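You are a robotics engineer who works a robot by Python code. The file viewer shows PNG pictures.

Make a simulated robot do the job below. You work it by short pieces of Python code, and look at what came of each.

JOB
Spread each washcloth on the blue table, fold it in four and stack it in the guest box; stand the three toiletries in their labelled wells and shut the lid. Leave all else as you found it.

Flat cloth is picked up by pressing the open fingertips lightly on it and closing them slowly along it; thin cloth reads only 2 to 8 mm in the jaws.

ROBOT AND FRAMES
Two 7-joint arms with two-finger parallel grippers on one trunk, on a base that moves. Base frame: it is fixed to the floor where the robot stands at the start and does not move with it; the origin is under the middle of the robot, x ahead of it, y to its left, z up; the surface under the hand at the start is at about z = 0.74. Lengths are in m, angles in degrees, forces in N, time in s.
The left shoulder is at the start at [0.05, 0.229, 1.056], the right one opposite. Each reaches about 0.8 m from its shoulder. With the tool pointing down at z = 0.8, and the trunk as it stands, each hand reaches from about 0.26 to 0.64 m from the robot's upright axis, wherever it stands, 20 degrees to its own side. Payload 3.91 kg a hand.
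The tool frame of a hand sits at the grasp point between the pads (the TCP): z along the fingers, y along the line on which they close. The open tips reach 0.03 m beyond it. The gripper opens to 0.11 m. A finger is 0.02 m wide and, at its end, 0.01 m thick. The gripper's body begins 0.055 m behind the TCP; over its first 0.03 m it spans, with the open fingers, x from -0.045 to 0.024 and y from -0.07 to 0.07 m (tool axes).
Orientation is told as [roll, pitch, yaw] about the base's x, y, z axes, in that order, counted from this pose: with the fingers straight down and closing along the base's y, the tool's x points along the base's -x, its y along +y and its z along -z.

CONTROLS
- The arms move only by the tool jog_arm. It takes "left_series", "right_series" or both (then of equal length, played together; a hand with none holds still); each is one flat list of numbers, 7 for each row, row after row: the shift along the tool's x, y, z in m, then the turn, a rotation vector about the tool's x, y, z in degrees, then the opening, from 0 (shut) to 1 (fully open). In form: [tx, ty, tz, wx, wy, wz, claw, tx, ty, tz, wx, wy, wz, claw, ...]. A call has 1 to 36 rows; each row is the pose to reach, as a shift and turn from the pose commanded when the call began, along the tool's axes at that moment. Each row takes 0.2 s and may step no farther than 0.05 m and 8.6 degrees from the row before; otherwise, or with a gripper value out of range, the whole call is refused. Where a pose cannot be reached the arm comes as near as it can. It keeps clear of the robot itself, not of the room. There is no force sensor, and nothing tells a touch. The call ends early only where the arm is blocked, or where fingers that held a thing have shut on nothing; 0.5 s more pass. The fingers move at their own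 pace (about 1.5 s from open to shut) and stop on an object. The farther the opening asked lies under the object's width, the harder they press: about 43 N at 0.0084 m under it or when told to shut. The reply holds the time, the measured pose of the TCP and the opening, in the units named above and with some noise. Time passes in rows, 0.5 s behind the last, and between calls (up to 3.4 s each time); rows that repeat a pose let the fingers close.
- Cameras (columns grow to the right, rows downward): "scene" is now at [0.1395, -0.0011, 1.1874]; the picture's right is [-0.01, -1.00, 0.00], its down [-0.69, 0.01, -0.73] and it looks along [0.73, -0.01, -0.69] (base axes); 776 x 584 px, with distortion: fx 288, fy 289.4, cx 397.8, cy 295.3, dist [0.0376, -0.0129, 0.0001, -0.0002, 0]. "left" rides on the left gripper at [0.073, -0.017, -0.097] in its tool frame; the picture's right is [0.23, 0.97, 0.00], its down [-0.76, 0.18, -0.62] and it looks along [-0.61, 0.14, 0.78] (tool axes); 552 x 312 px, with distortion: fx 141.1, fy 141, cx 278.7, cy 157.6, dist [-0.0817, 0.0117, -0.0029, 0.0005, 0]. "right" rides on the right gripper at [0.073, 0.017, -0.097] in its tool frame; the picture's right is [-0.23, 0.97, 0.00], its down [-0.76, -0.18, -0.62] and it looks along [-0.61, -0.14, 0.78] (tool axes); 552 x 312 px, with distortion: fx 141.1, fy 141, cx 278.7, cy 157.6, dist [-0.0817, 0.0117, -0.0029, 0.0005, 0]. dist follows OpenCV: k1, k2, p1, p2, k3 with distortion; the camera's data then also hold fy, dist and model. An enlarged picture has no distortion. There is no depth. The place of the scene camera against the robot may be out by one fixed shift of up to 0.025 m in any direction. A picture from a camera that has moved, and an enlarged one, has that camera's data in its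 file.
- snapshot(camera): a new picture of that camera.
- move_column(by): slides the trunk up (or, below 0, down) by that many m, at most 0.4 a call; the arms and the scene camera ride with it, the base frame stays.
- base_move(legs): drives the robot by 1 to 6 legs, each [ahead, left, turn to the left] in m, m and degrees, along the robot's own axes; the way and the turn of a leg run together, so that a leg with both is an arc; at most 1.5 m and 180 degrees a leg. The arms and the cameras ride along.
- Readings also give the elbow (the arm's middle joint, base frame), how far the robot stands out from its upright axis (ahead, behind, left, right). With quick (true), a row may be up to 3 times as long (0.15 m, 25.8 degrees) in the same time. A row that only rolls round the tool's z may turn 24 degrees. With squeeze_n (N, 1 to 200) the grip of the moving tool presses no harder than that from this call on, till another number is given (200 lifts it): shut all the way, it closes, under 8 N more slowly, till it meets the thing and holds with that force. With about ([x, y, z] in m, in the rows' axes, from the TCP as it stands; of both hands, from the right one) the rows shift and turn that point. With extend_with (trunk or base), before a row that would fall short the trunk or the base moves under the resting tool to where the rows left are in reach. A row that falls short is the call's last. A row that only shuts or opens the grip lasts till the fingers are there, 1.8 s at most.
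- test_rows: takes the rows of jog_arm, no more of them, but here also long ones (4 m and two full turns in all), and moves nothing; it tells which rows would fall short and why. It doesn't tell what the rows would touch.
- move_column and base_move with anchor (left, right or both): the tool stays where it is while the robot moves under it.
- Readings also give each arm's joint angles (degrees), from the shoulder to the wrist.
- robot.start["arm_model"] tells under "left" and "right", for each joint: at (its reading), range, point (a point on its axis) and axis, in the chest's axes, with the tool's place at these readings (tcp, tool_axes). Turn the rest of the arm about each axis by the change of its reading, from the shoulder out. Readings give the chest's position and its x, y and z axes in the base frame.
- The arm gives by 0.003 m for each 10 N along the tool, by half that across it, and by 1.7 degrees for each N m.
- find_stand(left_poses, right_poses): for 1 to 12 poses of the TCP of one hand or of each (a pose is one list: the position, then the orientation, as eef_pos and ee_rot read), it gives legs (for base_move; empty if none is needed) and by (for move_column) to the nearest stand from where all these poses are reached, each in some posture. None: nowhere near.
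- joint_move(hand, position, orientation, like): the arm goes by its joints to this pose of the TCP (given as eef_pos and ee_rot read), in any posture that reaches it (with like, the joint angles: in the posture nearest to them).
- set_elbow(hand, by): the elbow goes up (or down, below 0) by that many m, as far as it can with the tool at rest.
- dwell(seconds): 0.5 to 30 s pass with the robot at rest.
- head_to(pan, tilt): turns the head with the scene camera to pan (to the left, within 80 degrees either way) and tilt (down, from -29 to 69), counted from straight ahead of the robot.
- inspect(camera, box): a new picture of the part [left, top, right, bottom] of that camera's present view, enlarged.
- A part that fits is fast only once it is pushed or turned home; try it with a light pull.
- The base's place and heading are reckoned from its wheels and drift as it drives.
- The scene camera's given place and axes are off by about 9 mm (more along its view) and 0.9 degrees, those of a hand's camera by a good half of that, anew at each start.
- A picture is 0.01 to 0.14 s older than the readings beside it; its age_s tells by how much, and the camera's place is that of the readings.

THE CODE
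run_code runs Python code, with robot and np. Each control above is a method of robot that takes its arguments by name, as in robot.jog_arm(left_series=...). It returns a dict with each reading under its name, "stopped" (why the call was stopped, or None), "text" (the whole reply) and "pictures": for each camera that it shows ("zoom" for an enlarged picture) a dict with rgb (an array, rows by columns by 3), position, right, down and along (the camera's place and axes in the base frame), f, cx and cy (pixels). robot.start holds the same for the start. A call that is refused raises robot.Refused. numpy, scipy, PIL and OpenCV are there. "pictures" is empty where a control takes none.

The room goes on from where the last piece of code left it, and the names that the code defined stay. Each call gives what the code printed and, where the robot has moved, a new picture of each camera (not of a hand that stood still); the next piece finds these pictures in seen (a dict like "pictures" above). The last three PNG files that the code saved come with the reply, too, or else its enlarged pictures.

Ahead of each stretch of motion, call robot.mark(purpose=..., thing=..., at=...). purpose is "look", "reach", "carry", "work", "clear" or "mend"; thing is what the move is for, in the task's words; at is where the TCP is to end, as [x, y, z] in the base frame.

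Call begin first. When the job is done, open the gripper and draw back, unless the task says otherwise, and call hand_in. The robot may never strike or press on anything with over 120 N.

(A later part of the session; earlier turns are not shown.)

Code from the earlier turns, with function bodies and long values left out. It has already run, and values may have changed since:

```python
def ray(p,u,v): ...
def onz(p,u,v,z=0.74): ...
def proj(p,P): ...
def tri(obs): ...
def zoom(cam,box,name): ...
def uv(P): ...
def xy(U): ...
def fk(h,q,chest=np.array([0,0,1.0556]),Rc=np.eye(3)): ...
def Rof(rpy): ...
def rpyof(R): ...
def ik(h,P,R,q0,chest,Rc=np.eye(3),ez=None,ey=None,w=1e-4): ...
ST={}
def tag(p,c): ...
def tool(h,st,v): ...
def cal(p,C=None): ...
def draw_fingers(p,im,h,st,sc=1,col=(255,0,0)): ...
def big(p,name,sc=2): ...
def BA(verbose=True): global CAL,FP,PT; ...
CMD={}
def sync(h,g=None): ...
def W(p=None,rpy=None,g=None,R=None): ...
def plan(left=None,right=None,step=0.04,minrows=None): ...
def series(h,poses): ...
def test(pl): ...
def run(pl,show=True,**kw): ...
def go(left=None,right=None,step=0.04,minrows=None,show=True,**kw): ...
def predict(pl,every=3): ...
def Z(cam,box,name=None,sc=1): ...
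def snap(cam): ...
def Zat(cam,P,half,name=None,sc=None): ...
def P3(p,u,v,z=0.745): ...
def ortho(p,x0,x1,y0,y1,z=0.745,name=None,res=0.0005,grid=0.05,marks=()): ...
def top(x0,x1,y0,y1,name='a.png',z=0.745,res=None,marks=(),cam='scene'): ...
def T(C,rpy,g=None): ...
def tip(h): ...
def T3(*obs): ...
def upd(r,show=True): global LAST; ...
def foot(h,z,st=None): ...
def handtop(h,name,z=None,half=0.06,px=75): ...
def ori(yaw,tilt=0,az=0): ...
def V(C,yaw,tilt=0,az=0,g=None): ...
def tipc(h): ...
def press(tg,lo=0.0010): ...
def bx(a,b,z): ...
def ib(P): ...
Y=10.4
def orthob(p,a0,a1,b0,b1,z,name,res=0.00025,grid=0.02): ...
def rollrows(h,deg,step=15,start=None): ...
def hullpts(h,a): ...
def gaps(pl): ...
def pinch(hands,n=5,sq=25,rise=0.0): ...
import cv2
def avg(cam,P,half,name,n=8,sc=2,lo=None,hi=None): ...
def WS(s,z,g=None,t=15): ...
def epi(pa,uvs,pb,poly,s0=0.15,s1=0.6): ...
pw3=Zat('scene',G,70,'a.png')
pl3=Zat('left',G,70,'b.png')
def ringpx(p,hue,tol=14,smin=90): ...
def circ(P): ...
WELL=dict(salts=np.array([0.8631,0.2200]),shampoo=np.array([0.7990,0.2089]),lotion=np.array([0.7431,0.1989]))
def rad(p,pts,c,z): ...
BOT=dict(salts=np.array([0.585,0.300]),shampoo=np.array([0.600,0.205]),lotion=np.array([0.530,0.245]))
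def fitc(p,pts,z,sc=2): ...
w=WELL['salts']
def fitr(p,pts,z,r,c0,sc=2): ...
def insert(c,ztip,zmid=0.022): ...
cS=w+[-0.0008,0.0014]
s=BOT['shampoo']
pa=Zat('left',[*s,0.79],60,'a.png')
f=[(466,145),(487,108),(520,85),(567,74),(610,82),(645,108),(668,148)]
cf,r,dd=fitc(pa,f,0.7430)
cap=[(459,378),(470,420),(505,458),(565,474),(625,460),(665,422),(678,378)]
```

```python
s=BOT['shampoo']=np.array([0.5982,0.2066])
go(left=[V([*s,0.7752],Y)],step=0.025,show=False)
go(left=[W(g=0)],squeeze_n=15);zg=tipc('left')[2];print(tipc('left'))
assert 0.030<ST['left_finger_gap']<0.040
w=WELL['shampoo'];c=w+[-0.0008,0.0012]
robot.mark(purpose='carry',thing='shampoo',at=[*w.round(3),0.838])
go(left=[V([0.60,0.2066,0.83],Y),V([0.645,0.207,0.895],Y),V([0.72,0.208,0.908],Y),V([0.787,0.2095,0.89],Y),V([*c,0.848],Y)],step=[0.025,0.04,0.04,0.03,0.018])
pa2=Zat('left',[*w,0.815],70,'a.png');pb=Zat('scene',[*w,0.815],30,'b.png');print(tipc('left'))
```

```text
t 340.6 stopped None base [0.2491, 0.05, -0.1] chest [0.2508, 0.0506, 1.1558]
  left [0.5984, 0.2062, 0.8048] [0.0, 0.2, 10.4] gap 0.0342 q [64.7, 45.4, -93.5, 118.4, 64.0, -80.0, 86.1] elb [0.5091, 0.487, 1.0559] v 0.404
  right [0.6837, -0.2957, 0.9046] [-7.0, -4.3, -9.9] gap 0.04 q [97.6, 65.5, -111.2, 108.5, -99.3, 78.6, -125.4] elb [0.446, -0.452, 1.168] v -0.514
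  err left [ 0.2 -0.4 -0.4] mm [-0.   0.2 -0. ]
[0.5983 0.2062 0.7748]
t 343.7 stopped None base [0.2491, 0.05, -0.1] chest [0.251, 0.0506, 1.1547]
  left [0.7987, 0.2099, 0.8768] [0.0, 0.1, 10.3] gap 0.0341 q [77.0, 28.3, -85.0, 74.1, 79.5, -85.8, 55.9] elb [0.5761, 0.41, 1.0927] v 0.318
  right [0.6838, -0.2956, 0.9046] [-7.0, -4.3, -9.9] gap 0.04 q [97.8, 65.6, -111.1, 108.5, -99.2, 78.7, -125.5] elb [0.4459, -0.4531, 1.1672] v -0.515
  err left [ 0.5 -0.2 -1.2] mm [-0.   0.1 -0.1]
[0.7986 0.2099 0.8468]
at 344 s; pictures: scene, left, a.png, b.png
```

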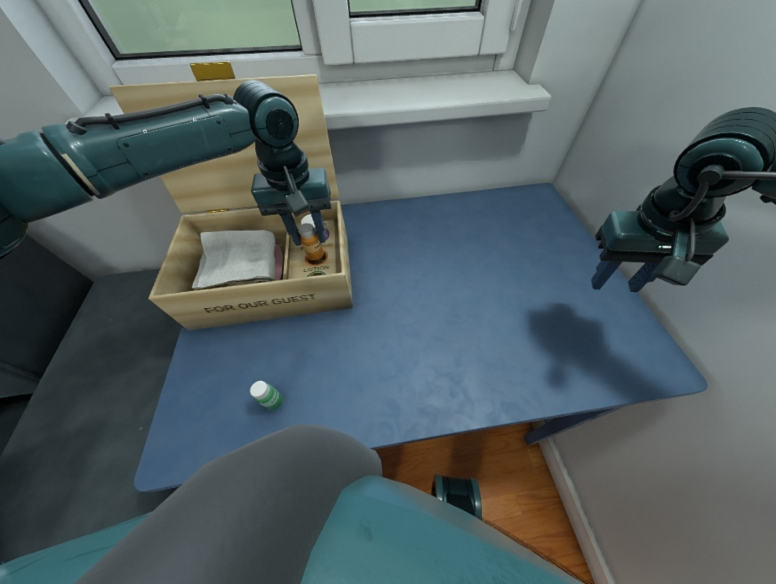

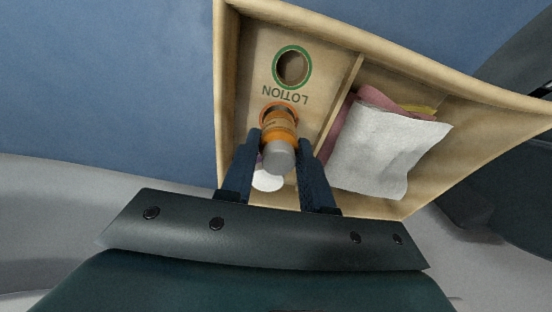

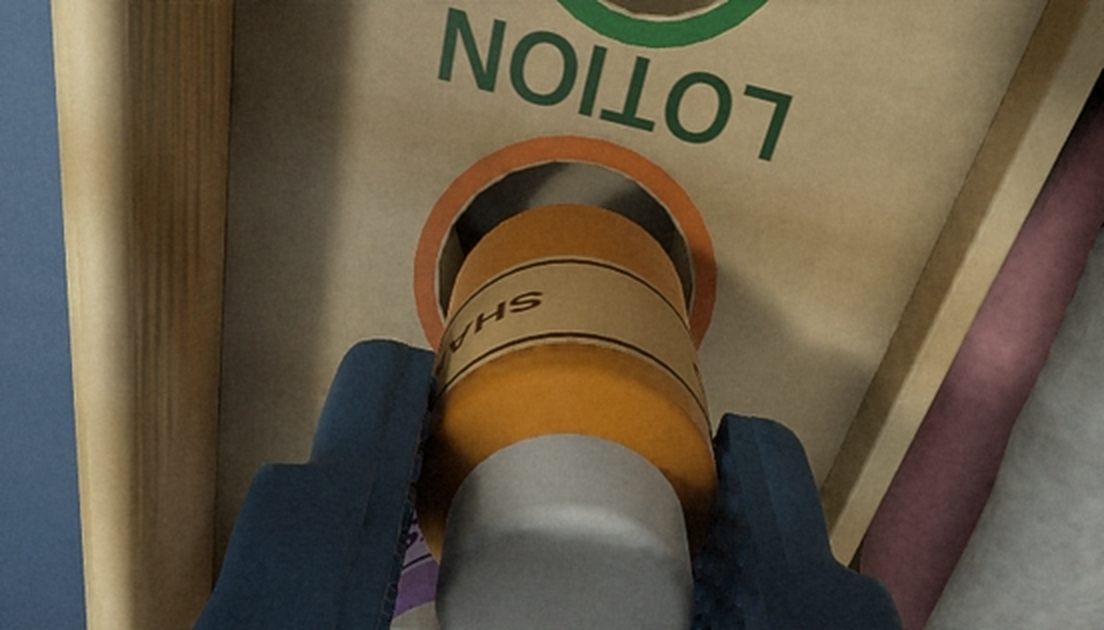

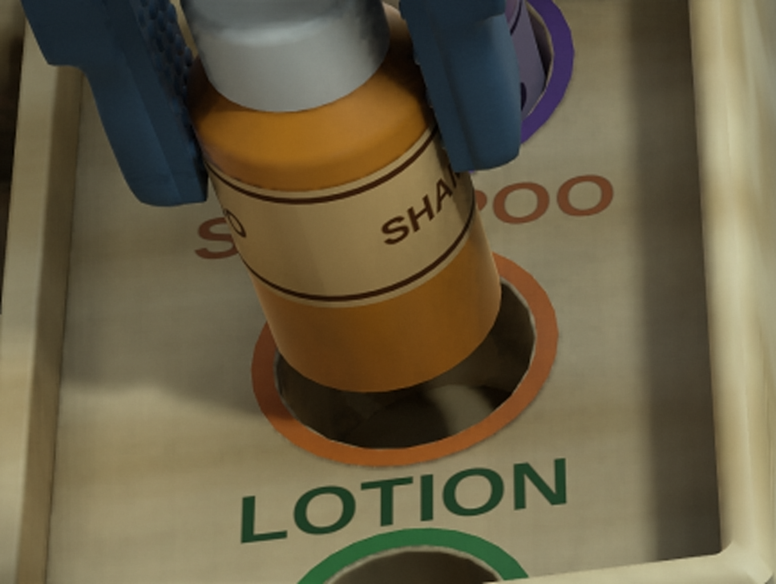

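```python
ringL=[(414,275),(424,222),(455,178),(505,146),(565,135),(625,146),(675,178),(707,226),(717,278),(708,325),(424,328)]
ringS=[(251,375),(262,335),(265,418),(310,453),(385,467),(455,455),(515,420),(550,372),(557,325),(540,282)]
footL=[(456,278),(478,240),(515,213),(565,203),(615,212),(655,240),(678,278)]
footS=[(280,352),(305,378),(365,392),(425,381),(472,354),(496,320)]
hl=fitc(pa2,ringL,0.802);hs=fitc(pb,ringS,0.802,1);print(hl,hs)
for z in(0.8125,0.8135,0.8145,0.8155):
    a=fitr(pa2,footL,z,0.0175,w);b=fitr(pb,footS,z,0.0175,w,1);print(z,'off L',a[0]-hl[0],'off S',b[0]-hs[0],fitc(pa2,footL,z)[1],fitc(pb,footS,z,1)[1])
```

```text
(array([0.7989, 0.2095]), 0.0239, array([0.0238, 0.024 ])) (array([0.8004, 0.2098]), 0.0241, array([0.0238, 0.0244]))
0.8125 off L [-0.0005  0.0002] off S [-0.0006  0.0006] 0.0174 0.0177
0.8135 off L [-0.0008  0.    ] off S [-0.0015  0.0002] 0.0173 0.0177
0.8145 off L [-0.0011 -0.0001] off S [-0.0024 -0.0003] 0.0172 0.0176
0.8155 off L [-0.0014 -0.0002] off S [-0.0033 -0.0007] 0.0171 0.0176
at 344 s; pictures: none, as the robot has not moved
```

```python
c=c+[0.0005,-0.0001]
ok=insert(c,0.8055);print(ok)
pa2=Zat('left',[*w,0.805],70,'a.png');pb=Zat('scene',[*w,0.815],30,'b.png')
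```

```text
entered [0.7984 0.2097 0.8265] -1.0 free -1.2
down [0.7984 0.2093 0.8079] 0.4
True
at 345 s; pictures: scene, left, a.png, b.png
```

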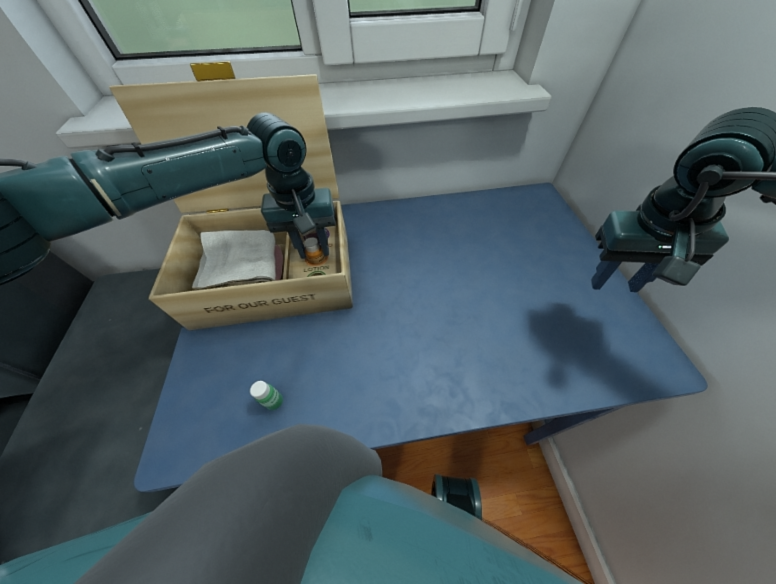

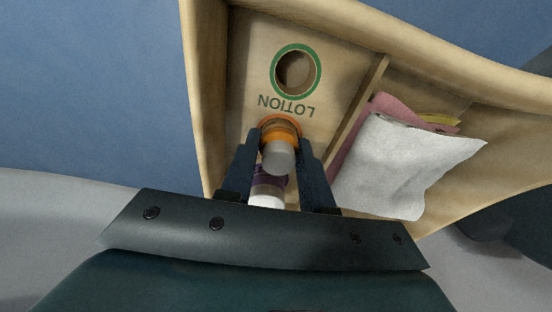

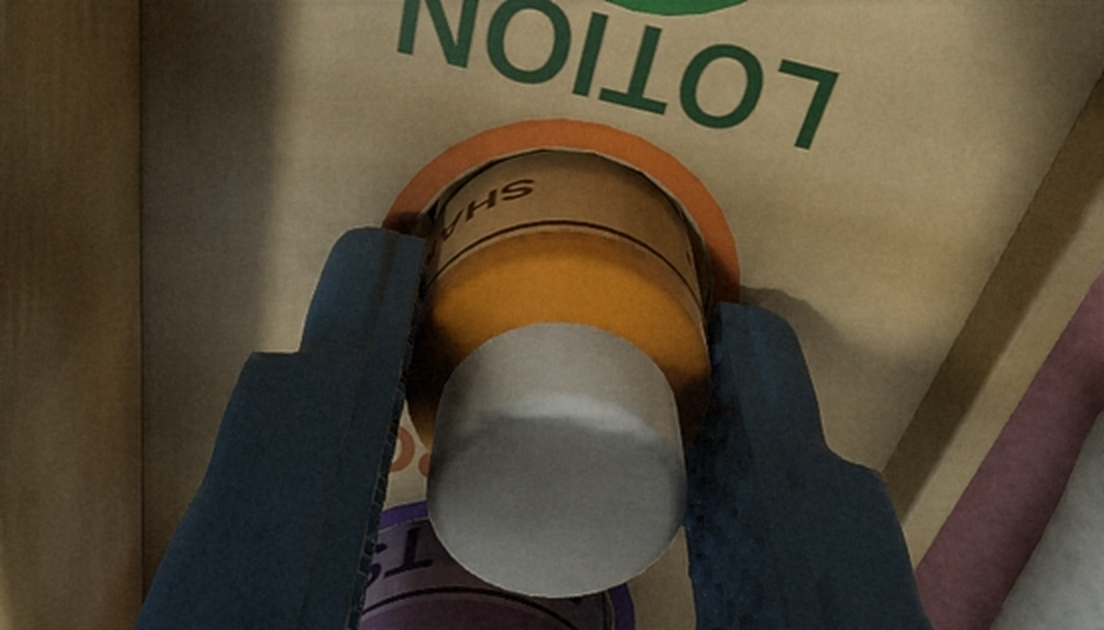

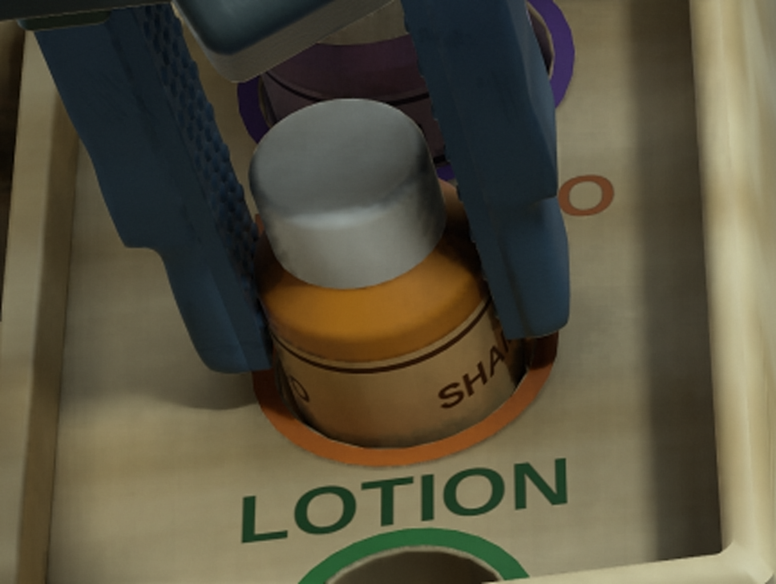

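```python
robot.mark(purpose='clear',thing='shampoo',at=[*c.round(3),0.89])
go(left=[W(g=0.047)],show=False)
s=BOT['lotion']
robot.mark(purpose='reach',thing='lotion',at=[*s.round(3),0.805])
go(left=[V([*c,0.856],Y),V([0.76,0.213,0.89],Y),V([0.65,0.227,0.893],Y),V([0.555,0.241,0.872],Y),V([*s,0.834],Y)],step=[0.022,0.035,0.045,0.04,0.025])
pa=Zat('left',[*s,0.79],60,'a.png');pb=Zat('scene',[0.81,0.21,0.815],40,'b.png');print(tipc('left'))
```

```text
t 348.8 stopped None base [0.2491, 0.05, -0.1] chest [0.2508, 0.051, 1.1554]
  left [0.53, 0.2442, 0.8639] [0.0, 0.2, 10.4] gap 0.0472 q [66.1, 59.0, -89.9, 138.5, 66.7, -85.8, 90.7] elb [0.462, 0.5349, 1.0839] v 0.459
  right [0.6837, -0.2956, 0.9047] [-7.0, -4.3, -9.9] gap 0.04 q [97.7, 65.6, -111.1, 108.5, -99.3, 78.6, -125.4] elb [0.4458, -0.4521, 1.1678] v -0.514
  err left [ 0.  -0.8 -0.1] mm [-0.   0.2 -0. ]
[0.5299 0.2442 0.8339]
at 349 s; pictures: scene, left, a.png, b.png
```

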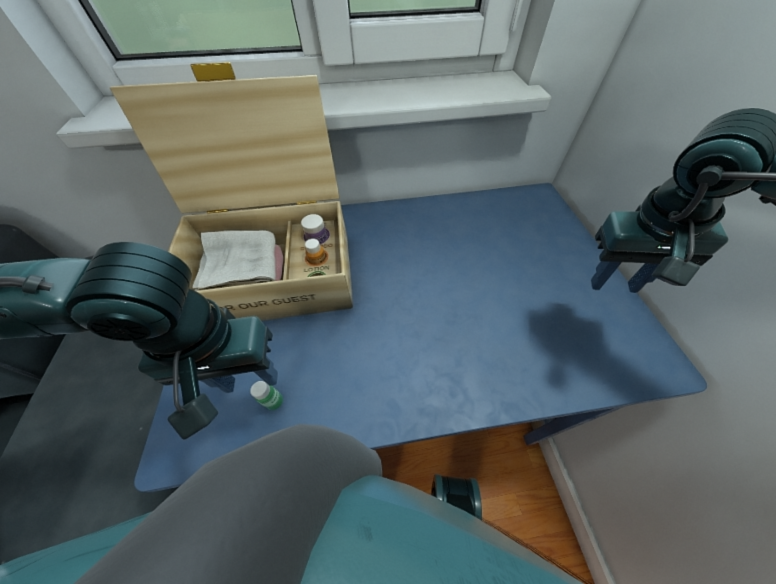

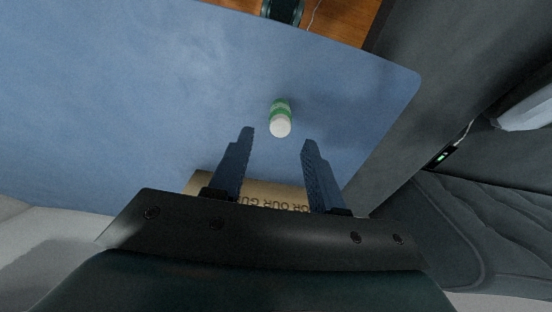

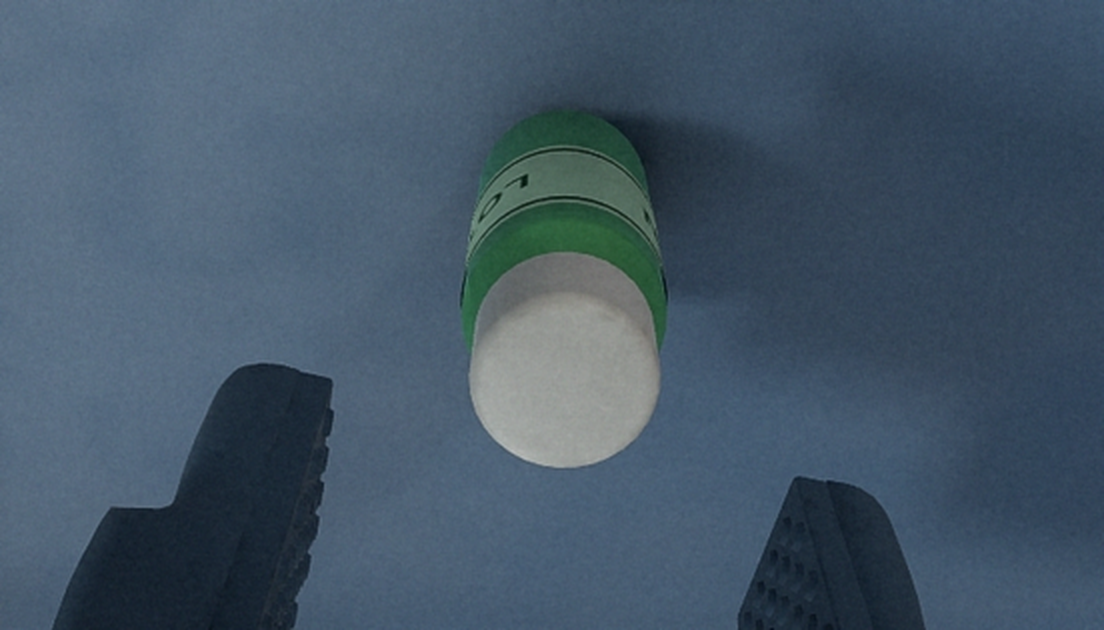

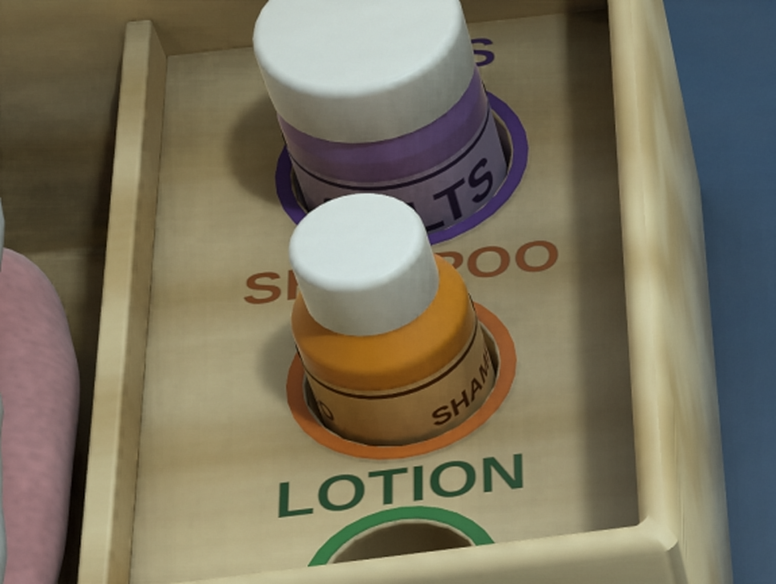

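```python
f=[(487,165),(503,137),(530,117),(567,109),(602,117),(628,138),(643,165)]
cf,r,dd=fitc(pa,f,0.7430);print(cf,r,dd)
cap=[(469,378),(480,420),(512,453),(565,467),(617,454),(650,420),(661,378)]
cc=fitc(pa,cap,0.808);print(cc)
s=BOT['lotion']=(cf+cc[0])/2+[0.0003,0.0006];print(s);assert np.linalg.norm(s-[0.53,0.245])<0.005
go(left=[V([*s,0.7752],Y)],step=0.025,show=False)
go(left=[W(g=0)],squeeze_n=15);zg=tipc('left')[2];print(tipc('left'))
assert 0.024<ST['left_finger_gap']<0.032
w=WELL['lotion'];c=w+[-0.0003,0.0008]
robot.mark(purpose='carry',thing='lotion',at=[*w.round(3),0.838])
go(left=[V([s[0]+0.004,s[1]-0.001,0.83],Y),V([0.59,0.232,0.895],Y),V([0.68,0.213,0.912],Y),V([0.737,0.2005,0.895],Y),V([*c,0.872],Y),V([*c,0.848],Y)],step=[0.025,0.04,0.04,0.03,0.024,0.013])
pa2=Zat('left',[*w,0.815],70,'a.png');pb=Zat('scene',[*w,0.825],30,'b.png');print(tipc('left'))
```

```text
[0.5287 0.2451] 0.0134 [0.0134 0.0135]
(array([0.5291, 0.2453]), 0.0118, array([0.0118, 0.0119]))
[0.5292 0.2458]
t 351.6 stopped None base [0.2491, 0.05, -0.1] chest [0.2508, 0.0509, 1.1552]
  left [0.5293, 0.2448, 0.8049] [0.0, 0.3, 10.4] gap 0.0267 q [60.3, 57.1, -95.8, 132.6, 57.1, -79.2, 89.8] elb [0.4601, 0.5299, 1.062] v 0.454
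  right [0.6837, -0.2956, 0.9046] [-7.0, -4.3, -9.9] gap 0.04 q [97.7, 65.6, -111.1, 108.5, -99.3, 78.6, -125.4] elb [0.4458, -0.4521, 1.1678] v -0.514
  err left [ 0.1 -1.  -0.3] mm [-0.1  0.3 -0. ]
[0.5291 0.2448 0.7749]
t 355.1 stopped None base [0.2491, 0.05, -0.1] chest [0.2508, 0.051, 1.1553]
  left [0.7433, 0.1993, 0.8774] [0.0, 0.2, 10.3] gap 0.0267 q [75.2, 33.8, -85.0, 90.1, 77.9, -86.9, 66.2] elb [0.56, 0.436, 1.0881] v 0.346
  right [0.6837, -0.2956, 0.9046] [-7.0, -4.3, -9.9] gap 0.04 q [97.7, 65.6, -111.1, 108.5, -99.3, 78.6, -125.4] elb [0.4458, -0.4521, 1.1678] v -0.514
  err left [ 0.5 -0.4 -0.6] mm [-0.   0.2 -0.1]
[0.7432 0.1993 0.8474]
at 355 s; pictures: scene, left, a.png, b.png
```

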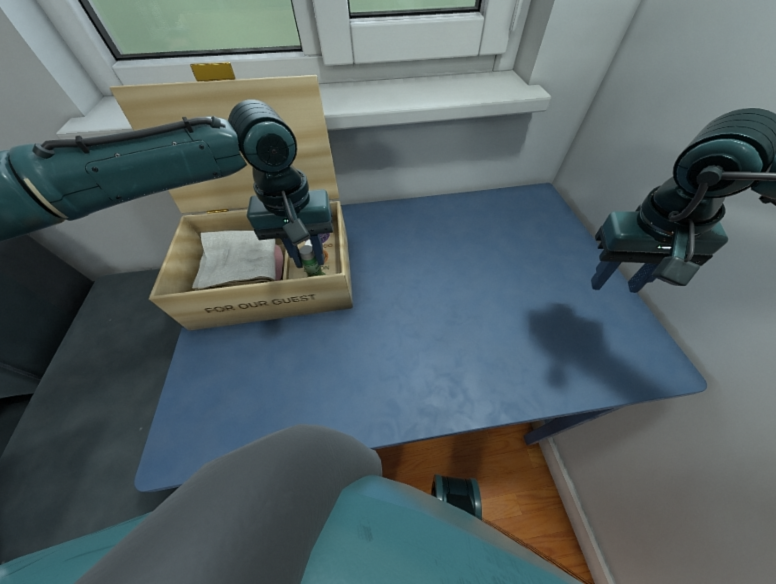

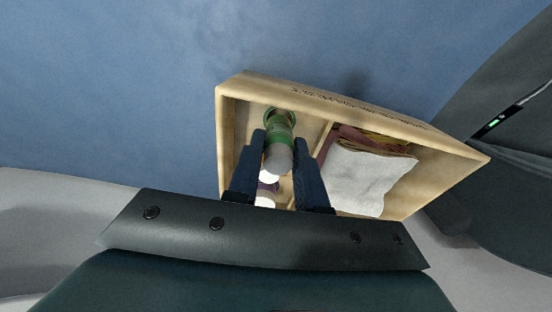

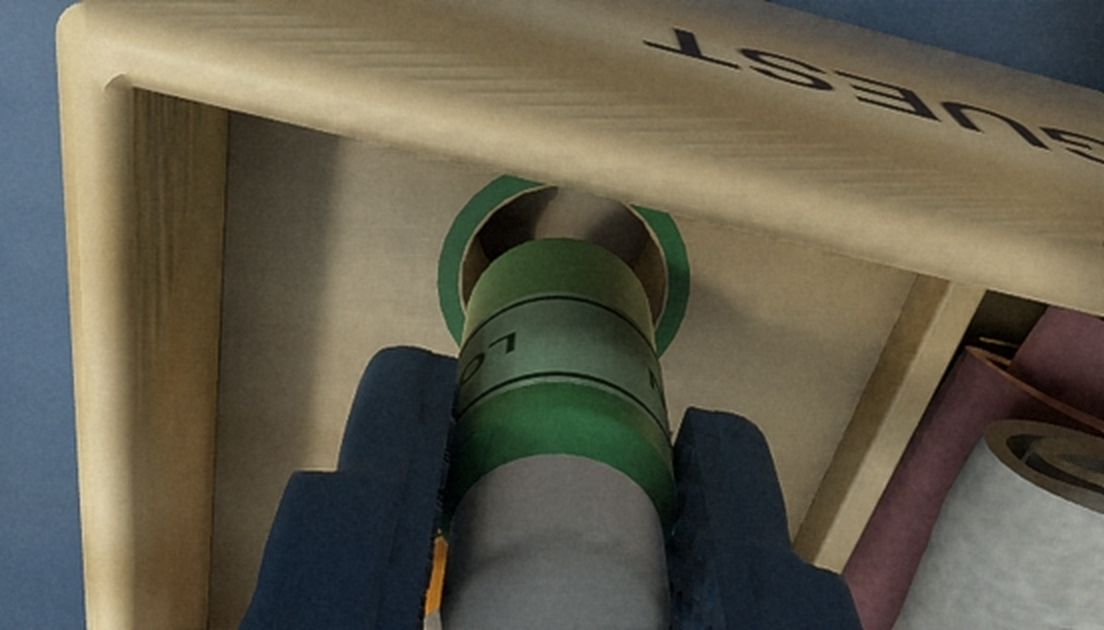

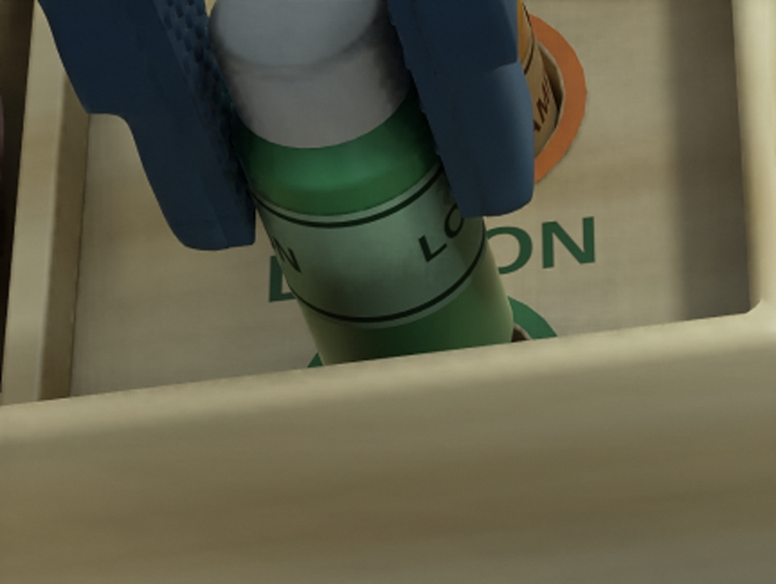

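```python
ringL=[(437,278),(445,235),(468,202),(500,177),(668,213),(684,245),(690,280),(683,320),(665,350),(446,322)]
footL=[(472,295),(490,265),(520,245),(560,238),(600,247),(630,268),(648,298)]
hl=fitc(pa2,ringL,0.802);print(hl)
zf=tipc('left')[2]-(0.8468-0.8126)
a=fitr(pa2,footL,zf,0.0138,w);off=a[0]-hl[0];print(zf,a,off,fitc(pa2,footL,zf))
assert np.linalg.norm(off)<0.003
c=c-off
ok=insert(c,0.8058);print(ok)
pa2=Zat('left',[*w,0.805],70,'a.png');pb=Zat('scene',[*w,0.825],30,'b.png')
```

```text
(array([0.743 , 0.1997]), 0.02, array([0.0199, 0.0201]))
0.8132001827702663 (array([0.7441, 0.1995]), np.float64(0.0001)) [ 0.0011 -0.0002] (array([0.7443, 0.1996]), 0.014, array([0.0139, 0.0141]))
entered [0.7417 0.1994 0.8271] -0.7 free -0.6
down [0.7423 0.1992 0.808 ] 0.2
True
at 357 s; pictures: scene, left, a.png, b.png
```

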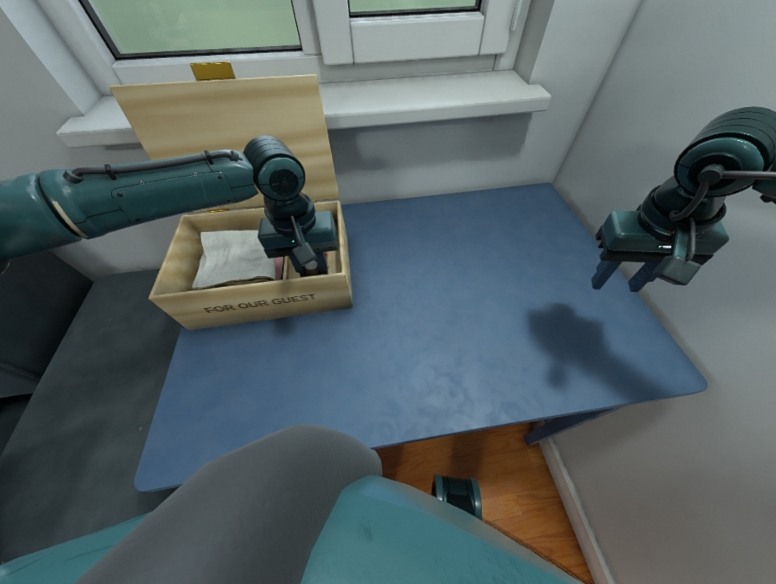

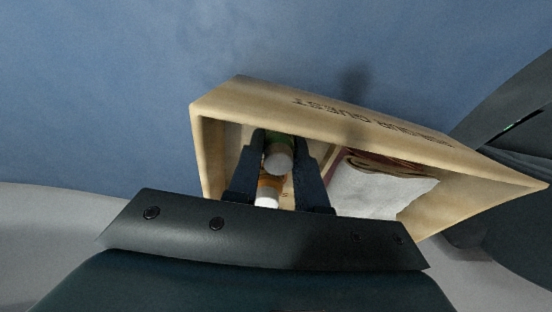

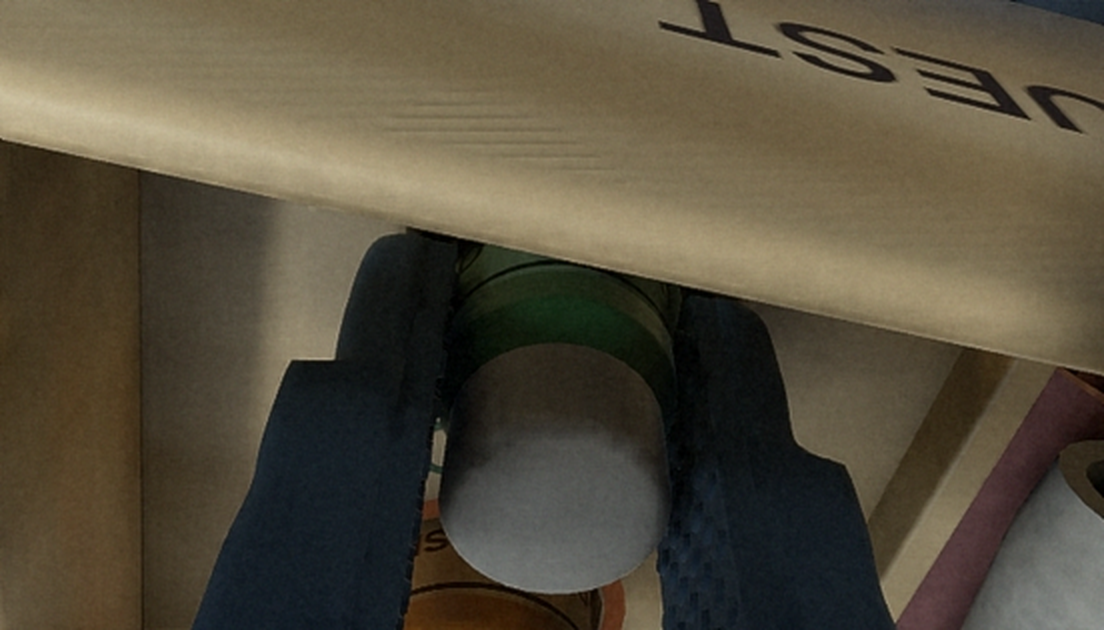

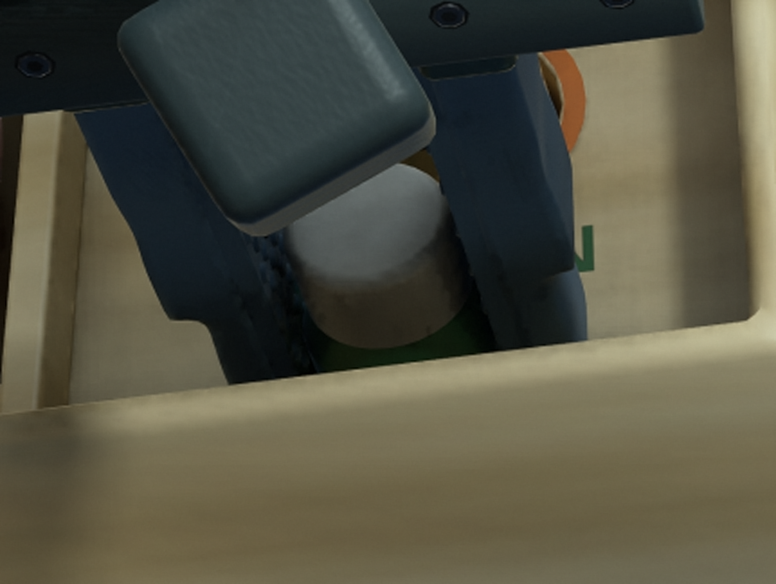

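```python
robot.mark(purpose='clear',thing='lotion',at=[*c.round(3),0.91])
go(left=[W(g=0.039)],show=False)
go(left=[V([*c,0.858],Y),V([c[0]+0.002,c[1]+0.006,0.895],Y)],step=[0.022,0.025])
pa=Zat('left',bx(0.09,0.14,0.81),150,'a.png');pb=Zat('scene',bx(0.26,0.16,1.06),40,'b.png');pc=Zat('scene',bx(0.23,0.16,0.96),150,'c.png')
```

```text
t 358.9 stopped None base [0.2491, 0.05, -0.1] chest [0.2508, 0.0509, 1.1544]
  left [0.7448, 0.2052, 0.9247] [0.0, 0.2, 10.3] gap 0.0387 q [79.6, 35.2, -82.6, 92.0, 81.7, -91.7, 66.3] elb [0.5609, 0.443, 1.1092] v 0.353
  right [0.6837, -0.2956, 0.9046] [-7.0, -4.3, -9.9] gap 0.04 q [97.8, 65.6, -111.1, 108.5, -99.2, 78.8, -125.5] elb [0.446, -0.453, 1.1669] v -0.515
  err left [ 1.1 -0.7 -0.3] mm [-0.   0.2 -0.1]
at 359 s; pictures: scene, left, a.png, b.png, c.png
```

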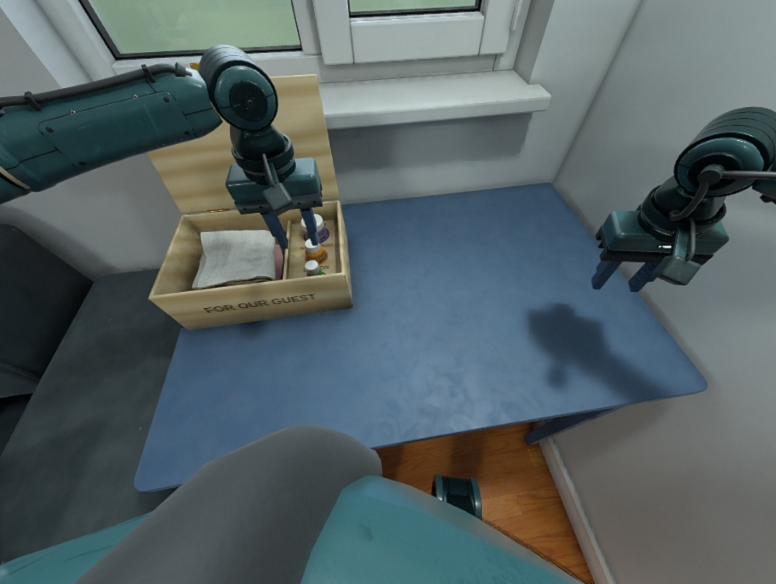

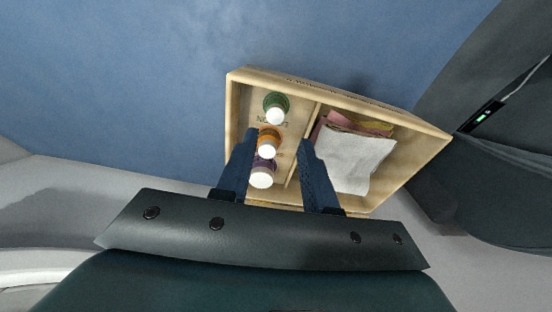

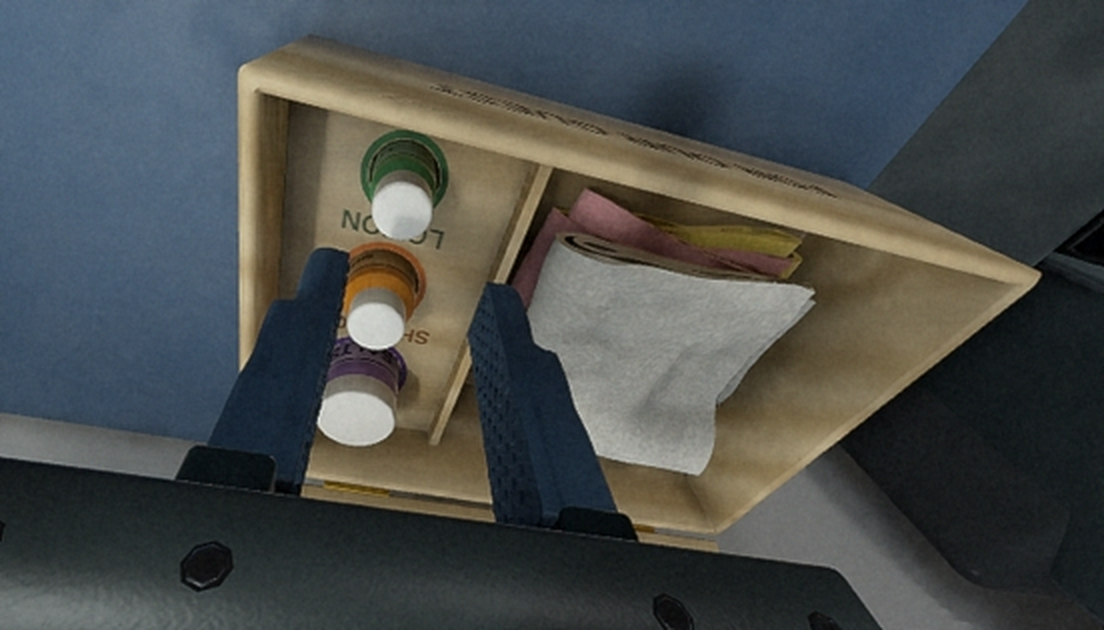

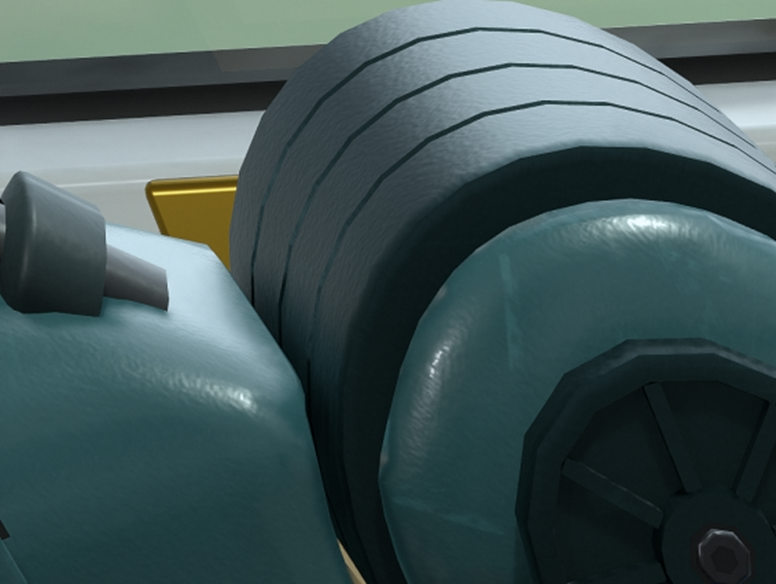

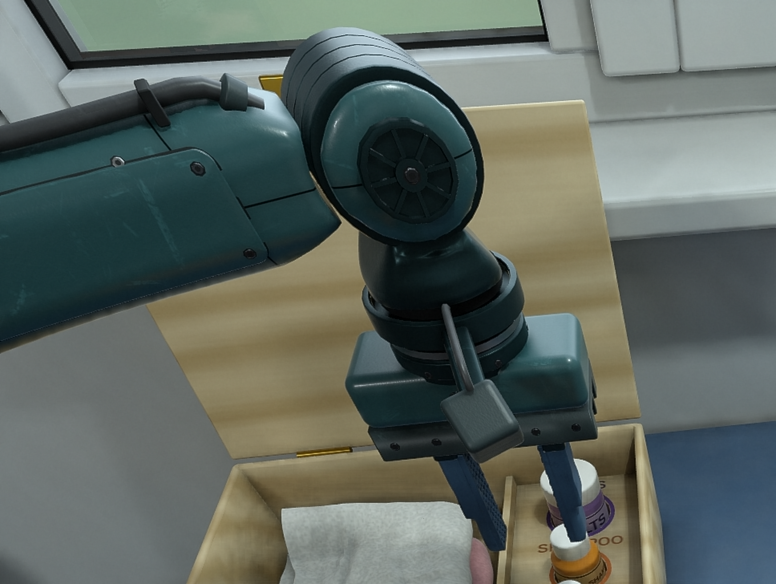

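```python
ps=snap('scene')
def ray(p,u,v):
    o=np.array(cal(p)['position']);d=P3(p,u,v,o[2]-0.1)-o;return o,d/np.linalg.norm(d)
def onb(p,u,v,b):
    o,d=ray(p,u,v);n=np.array(bx(0,1,0))-np.array(bx(0,0,0));s=(np.array(bx(0,b,0))-o)@n/(d@n);return ib(o+s*d)
def ona(p,u,v,a0,z0,ang):
    o,d=ray(p,u,v);ea=np.array(bx(1,0,0))-np.array(bx(0,0,0));t=np.radians(ang);n=np.sin(t)*ea+np.cos(t)*np.array([0,0,1]);s=(np.array(bx(a0,0,z0))-o)@n/(d@n);return ib(o+s*d)
print('top corners',onb(ps,317,75,0.0),onb(ps,111,87,0.318))
for nm,(u,v) in dict(TR=(317,75),TL=(111,87),t1=(191,64),t2=(231,63),t3=(235,79),t4=(195,81),hR=(339,200),hL=(182,214)).items(): print(nm,np.round(ona(ps,u,v,0.21,0.85,104),4))
print('zoom: TR',np.round(ona(pc,583,101,0.21,0.85,104),4),'lid BR',np.round(ona(pc,639,418,0.21,0.85,104),4),'lid BL',np.round(ona(pc,232,458,0.21,0.85,104),4),'tab TL',np.round(ona(pb,147,181,0.21,0.85,104),4))
print('hinge L',T3((pc,352,450),(pa,637/2,527/2)),'box back-left',T3((pc,234,465),(pa,718/2,530/2)))
for X in(T3((pc,352,450),(pa,637/2,527/2))[0],T3((pc,297,454),(pa,655/2,529/2))[0],T3((pc,234,465),(pa,718/2,530/2))[0]):print(ib(X))
```

```text
Traceback (most recent call last):
  File "code17", line 81, in P3
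    def P3(p,u,v,z=0.745): return onz(cal(p),u,v,z)
                                  ~~~^^^^^^^^^^^^^^
  File "code2", line 15, in onz
    o,d=ray(p,u,v); return o+d*(z-o[2])/d[2]
        ~~~^^^^^^^
  File "code158", line 3, in ray
    o=np.array(cal(p)['position']);d=P3(p,u,v,o[2]-0.1)-o;return o,d/np.linalg.norm(d)
               ~~~^^^
  File "code14", line 7, in cal
    R=np.stack([p['right'],p['down'],p['along']],1); U,_,Vt=np.linalg.svd(R);R=U@Vt
                                                            ~~~~~~~~~~~~~^^^
RecursionError: maximum recursion depth exceeded
at 359 s; pictures: none, as the robot has not moved
```

```python
def ray(p,u,v):
    x=(u-p['cx'])/p['f'];y=(v-p['cy'])/p.get('fy',p['f'])
    if 'dist' in p:
        x,y=cv2.undistortPointsIter(np.array([[[x,y]]],float),np.eye(3),np.array(p['dist'],float),None,None,(3,50,1e-9))[0,0]
    d=x*np.array(p['right'])+y*np.array(p['down'])+np.array(p['along']);return np.array(p['position'],float),d/np.linalg.norm(d)
print('check',fitc(pa2,[(490,265),(560,238),(630,268)],0.8)[0],proj(cal(ps),P3(ps,111,87,1.0)),T3((pl3,635/2,280/2),(pw3,327,265)))
def onb(p,u,v,b):
    o,d=ray(cal(p),u,v);n=np.array(bx(0,1,0))-np.array(bx(0,0,0));s=(np.array(bx(0,b,0))-o)@n/(d@n);return ib(o+s*d)
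def ona(p,u,v,a0,z0,ang):
    o,d=ray(cal(p),u,v);ea=np.array(bx(1,0,0))-np.array(bx(0,0,0));t=np.radians(ang);n=np.sin(t)*ea+np.cos(t)*np.array([0,0,1]);s=(np.array(bx(a0,0,z0))-o)@n/(d@n);return ib(o+s*d)
print('top corners',onb(ps,317,75,0.0),onb(ps,111,87,0.318))
for nm,(u,v) in dict(TR=(317,75),TL=(111,87),t1=(191,64),t2=(231,63),t3=(235,79),t4=(195,81),hR=(339,200),hL=(182,214)).items(): print(nm,np.round(ona(ps,u,v,0.21,0.85,104),4))
print('zoom: TR',np.round(ona(pc,583,101,0.21,0.85,104),4),'lid BR',np.round(ona(pc,639,418,0.21,0.85,104),4),'lid BL',np.round(ona(pc,232,458,0.21,0.85,104),4),'tab TL',np.round(ona(pb,147,181,0.21,0.85,104),4))
for o in(((pc,297,454),(pa,655/2,529/2)),((pc,234,465),(pa,718/2,530/2))):
    X,e=T3(*o);print(ib(X),e)
```

```text
check [0.7449 0.2004] [[111.  87.]] (array([ 0.74  , -0.0521,  0.8963]), [0.0004, 0.0004])
top corners [0.239  0.     1.0607] [0.2584 0.318  1.0527]
TR [0.2608 0.0015 1.0538]
TL [0.2604 0.3192 1.052 ]
t1 [0.2659 0.1899 1.0742]
t2 [0.2657 0.1308 1.0733]
t3 [0.2608 0.1327 1.0539]
t4 [0.2608 0.194  1.0539]
hR [0.2095 0.0023 0.8478]
hL [0.2096 0.3199 0.8484]
zoom: TR [0.2609 0.0028 1.0542] lid BR [0.2103 0.0028 0.851 ] lid BL [0.2103 0.3202 0.8511] tab TL [0.2661 0.1911 1.0752]
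[0.2033 0.2686 0.8539] [0.0, 0.0]
[0.2025 0.3176 0.8493] [0.0007, 0.0007]
at 359 s; pictures: none, as the robot has not moved
```

```python
HG=np.array([0.208,0.851]);bT=0.161
def LP(th,r,t,g=None,over=0.009,hg=None):
    hg=HG if hg is None else hg
    P=np.array(bx(hg[0]-r*np.cos(np.radians(th)),bT,hg[1]+r*np.sin(np.radians(th))));R=ori(Y,t,Y);return V(P+over*R[:,2],Y,t,Y,g)
L=[V(bx(0.055,0.09,0.975),Y,14,Y,0.085),V(bx(0.14,0.148,1.08),Y,33,Y),LP(104,0.226,44,over=-0.05)]
sw=[LP(104,0.226,44)]+[LP(th,0.226,44+10*(104-th)/104) for th in np.linspace(104,0,9)[1:]]
pl=plan(left=L+sw,step=0.04);test(pl);predict(pl,3)
```

```text
28 rows: every row is in reach
left 2 [0.751 0.23  1.004] [ 87.  42. -80. 103.  76. -94.  70.] e0.000 [0.545 0.472 1.145] v0.384
left 5 [0.794 0.285 1.088] [ 94.  47. -77. 102.  70. -92.  62.] e0.000 [0.524 0.495 1.175] v0.410
left 8 [0.868 0.322 1.124] [ 95.  46. -78.  91.  60. -81.  54.] e0.000 [0.528 0.49  1.18 ] v0.405
left 11 [0.935 0.336 1.085] [ 91.  40. -79.  74.  56. -70.  47.] e0.000 [0.552 0.463 1.164] v0.374
left 14 [0.859 0.322 1.09 ] [ 91.  50. -79.  98.  53. -77.  59.] e0.000 [0.515 0.504 1.162] v0.420
left 17 [0.786 0.309 1.07 ] [ 89.  58. -80. 118.  49. -82.  71.] e0.000 [0.483 0.531 1.154] v0.452
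left 20 [0.724 0.297 1.026] [ 83.  63. -83. 133.  39. -84.  82.] e0.000 [0.46  0.546 1.137] v0.470
left 23 [0.68  0.289 0.963] [ 73.  64. -91. 140.  21. -85.  92.] e0.000 [0.448 0.549 1.11 ] v0.475
left 26 [0.659 0.285 0.885] [ 62.  61. -99. 137.   1. -84. 100.] e0.000 [0.446 0.542 1.073] v0.469
left 27 [0.657 0.285 0.863] [  59.   60. -101.  134.   -3.  -83.  103.] e0.000 [0.446 0.539 1.063] v0.465
at 359 s; pictures: scene
```

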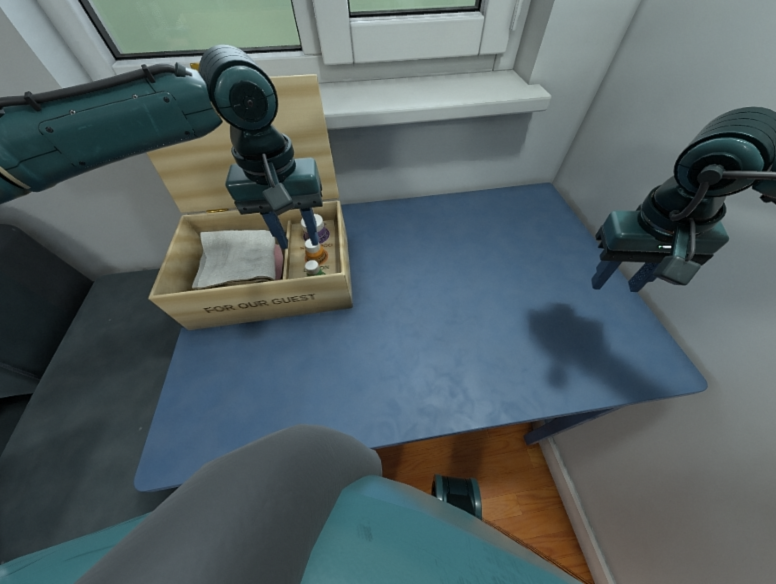

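```python
robot.mark(purpose='reach',thing='lid of the guest box (brass tab)',at=LP(104,0.226,44)['p'].round(3).tolist())
go(left=L,step=[0.04,0.045,0.035])
PT_=np.array(bx(0.263,0.161,1.065))
pa=Zat('left',PT_,110,'a.png');pb=Zat('scene',PT_,45,'b.png');h1=snap('left')
```

```text
t 361.5 stopped None base [0.2491, 0.05, -0.1] chest [0.2507, 0.0508, 1.154]
  left [0.8957, 0.3282, 1.1276] [0.0, -43.7, 10.5] gap 0.085 q [95.6, 43.5, -78.1, 84.1, 58.7, -77.9, 50.6] elb [0.537, 0.4791, 1.1812] v 0.392
  right [0.6836, -0.2956, 0.9046] [-7.0, -4.3, -9.9] gap 0.04 q [97.9, 65.6, -111.1, 108.6, -99.2, 78.8, -125.5] elb [0.446, -0.453, 1.1669] v -0.515
  err left [ 1.  -0.4 -0.2] mm [-0.1  0.3  0.1]
at 361 s; pictures: scene, left, a.png, b.png
```

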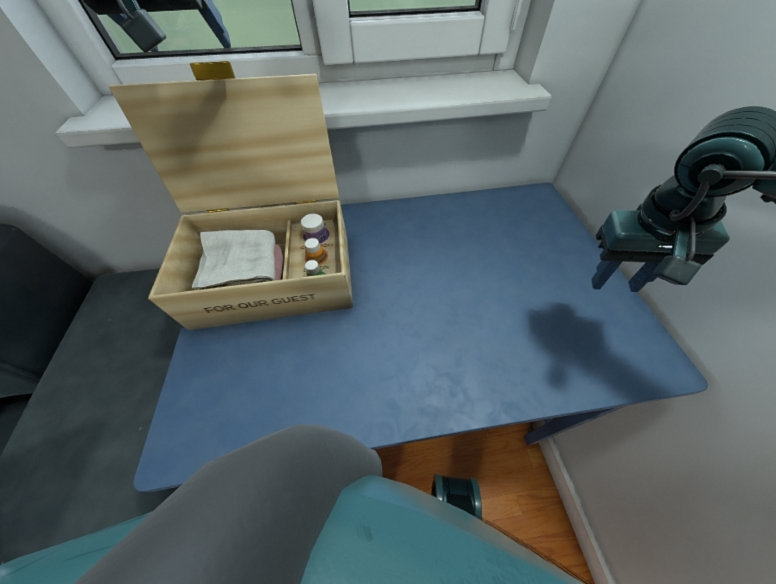

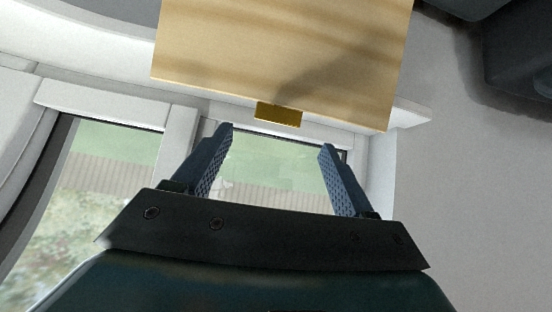

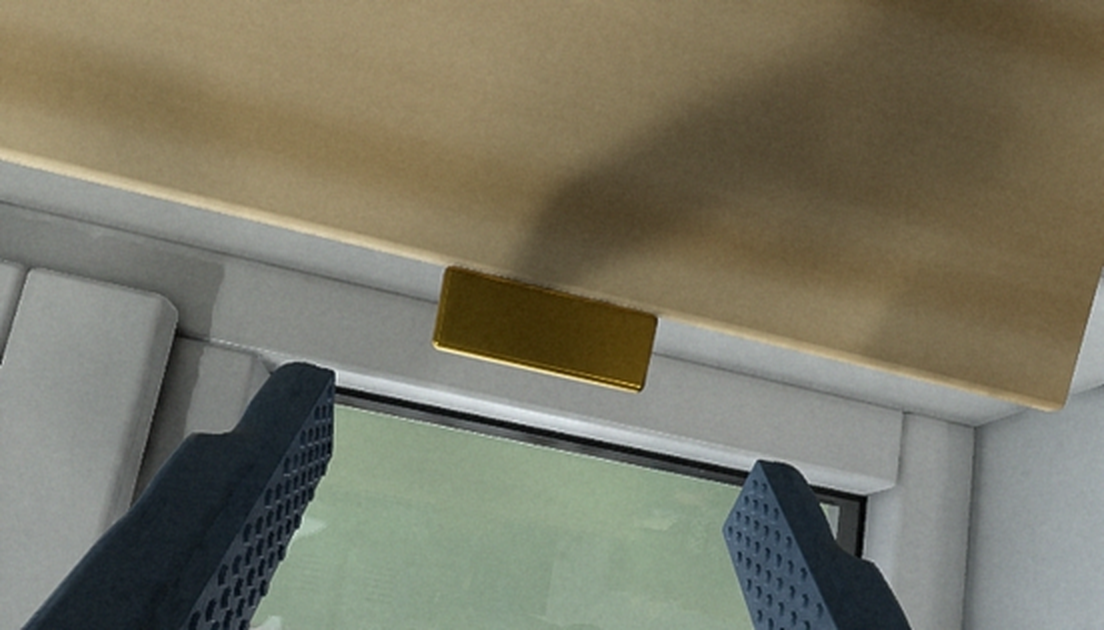

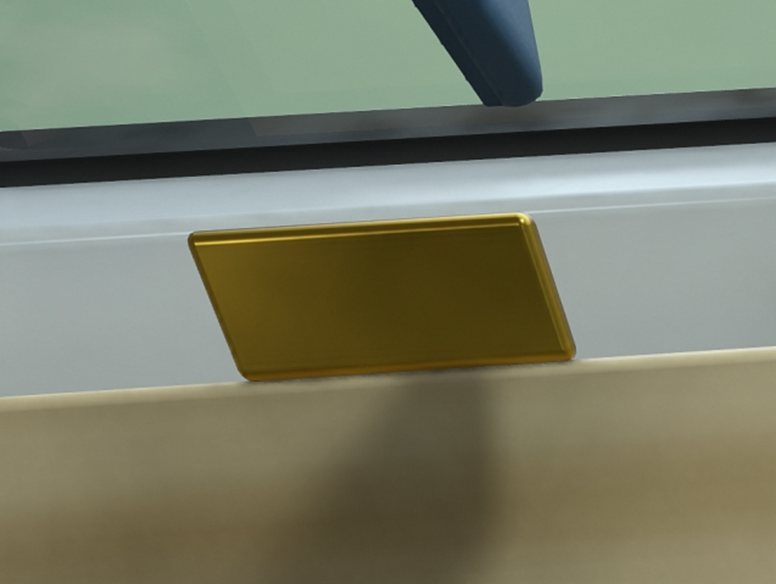

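```python
pTR=Zat('left',bx(0.261,0.0,1.054),40,'a.png');pTL=Zat('left',bx(0.261,0.32,1.054),40,'b.png')
for nm,o in dict(tabTL=((pb,190,234),(pa,643/2,391/2)),tabTR=((pb,527,215),(pa,432/2,348/2)),tabBL=((pb,245,381),(pa,659/2,316/2)),tabBR=((pb,575,359),(pa,446/2,266/2))).items():
    X,e=T3(*o);print(nm,ib(X),e)
print(ona(pa,643/2,391/2,0.21,0.85,104),ona(pa,432/2,348/2,0.21,0.85,104),ona(pa,1064/2,410/2,0.21,0.85,104))
hz=Zat('scene',bx(0.21,0.03,0.85),25,'c.png')
```

```text
tabTL [0.2507 0.1849 1.0796] [0.0004, 0.0004]
tabTR [0.2608 0.131  1.0768] [0.0002, 0.0002]
tabBL [0.254  0.1878 1.0569] [0.0012, 0.0012]
tabBR [0.2567 0.1308 1.0562] [0.0005, 0.0005]
[0.2658 0.1887 1.074 ] [0.2661 0.1304 1.075 ] [0.2606 0.3168 1.0529]
at 361 s; pictures: a.png, b.png, c.png
```

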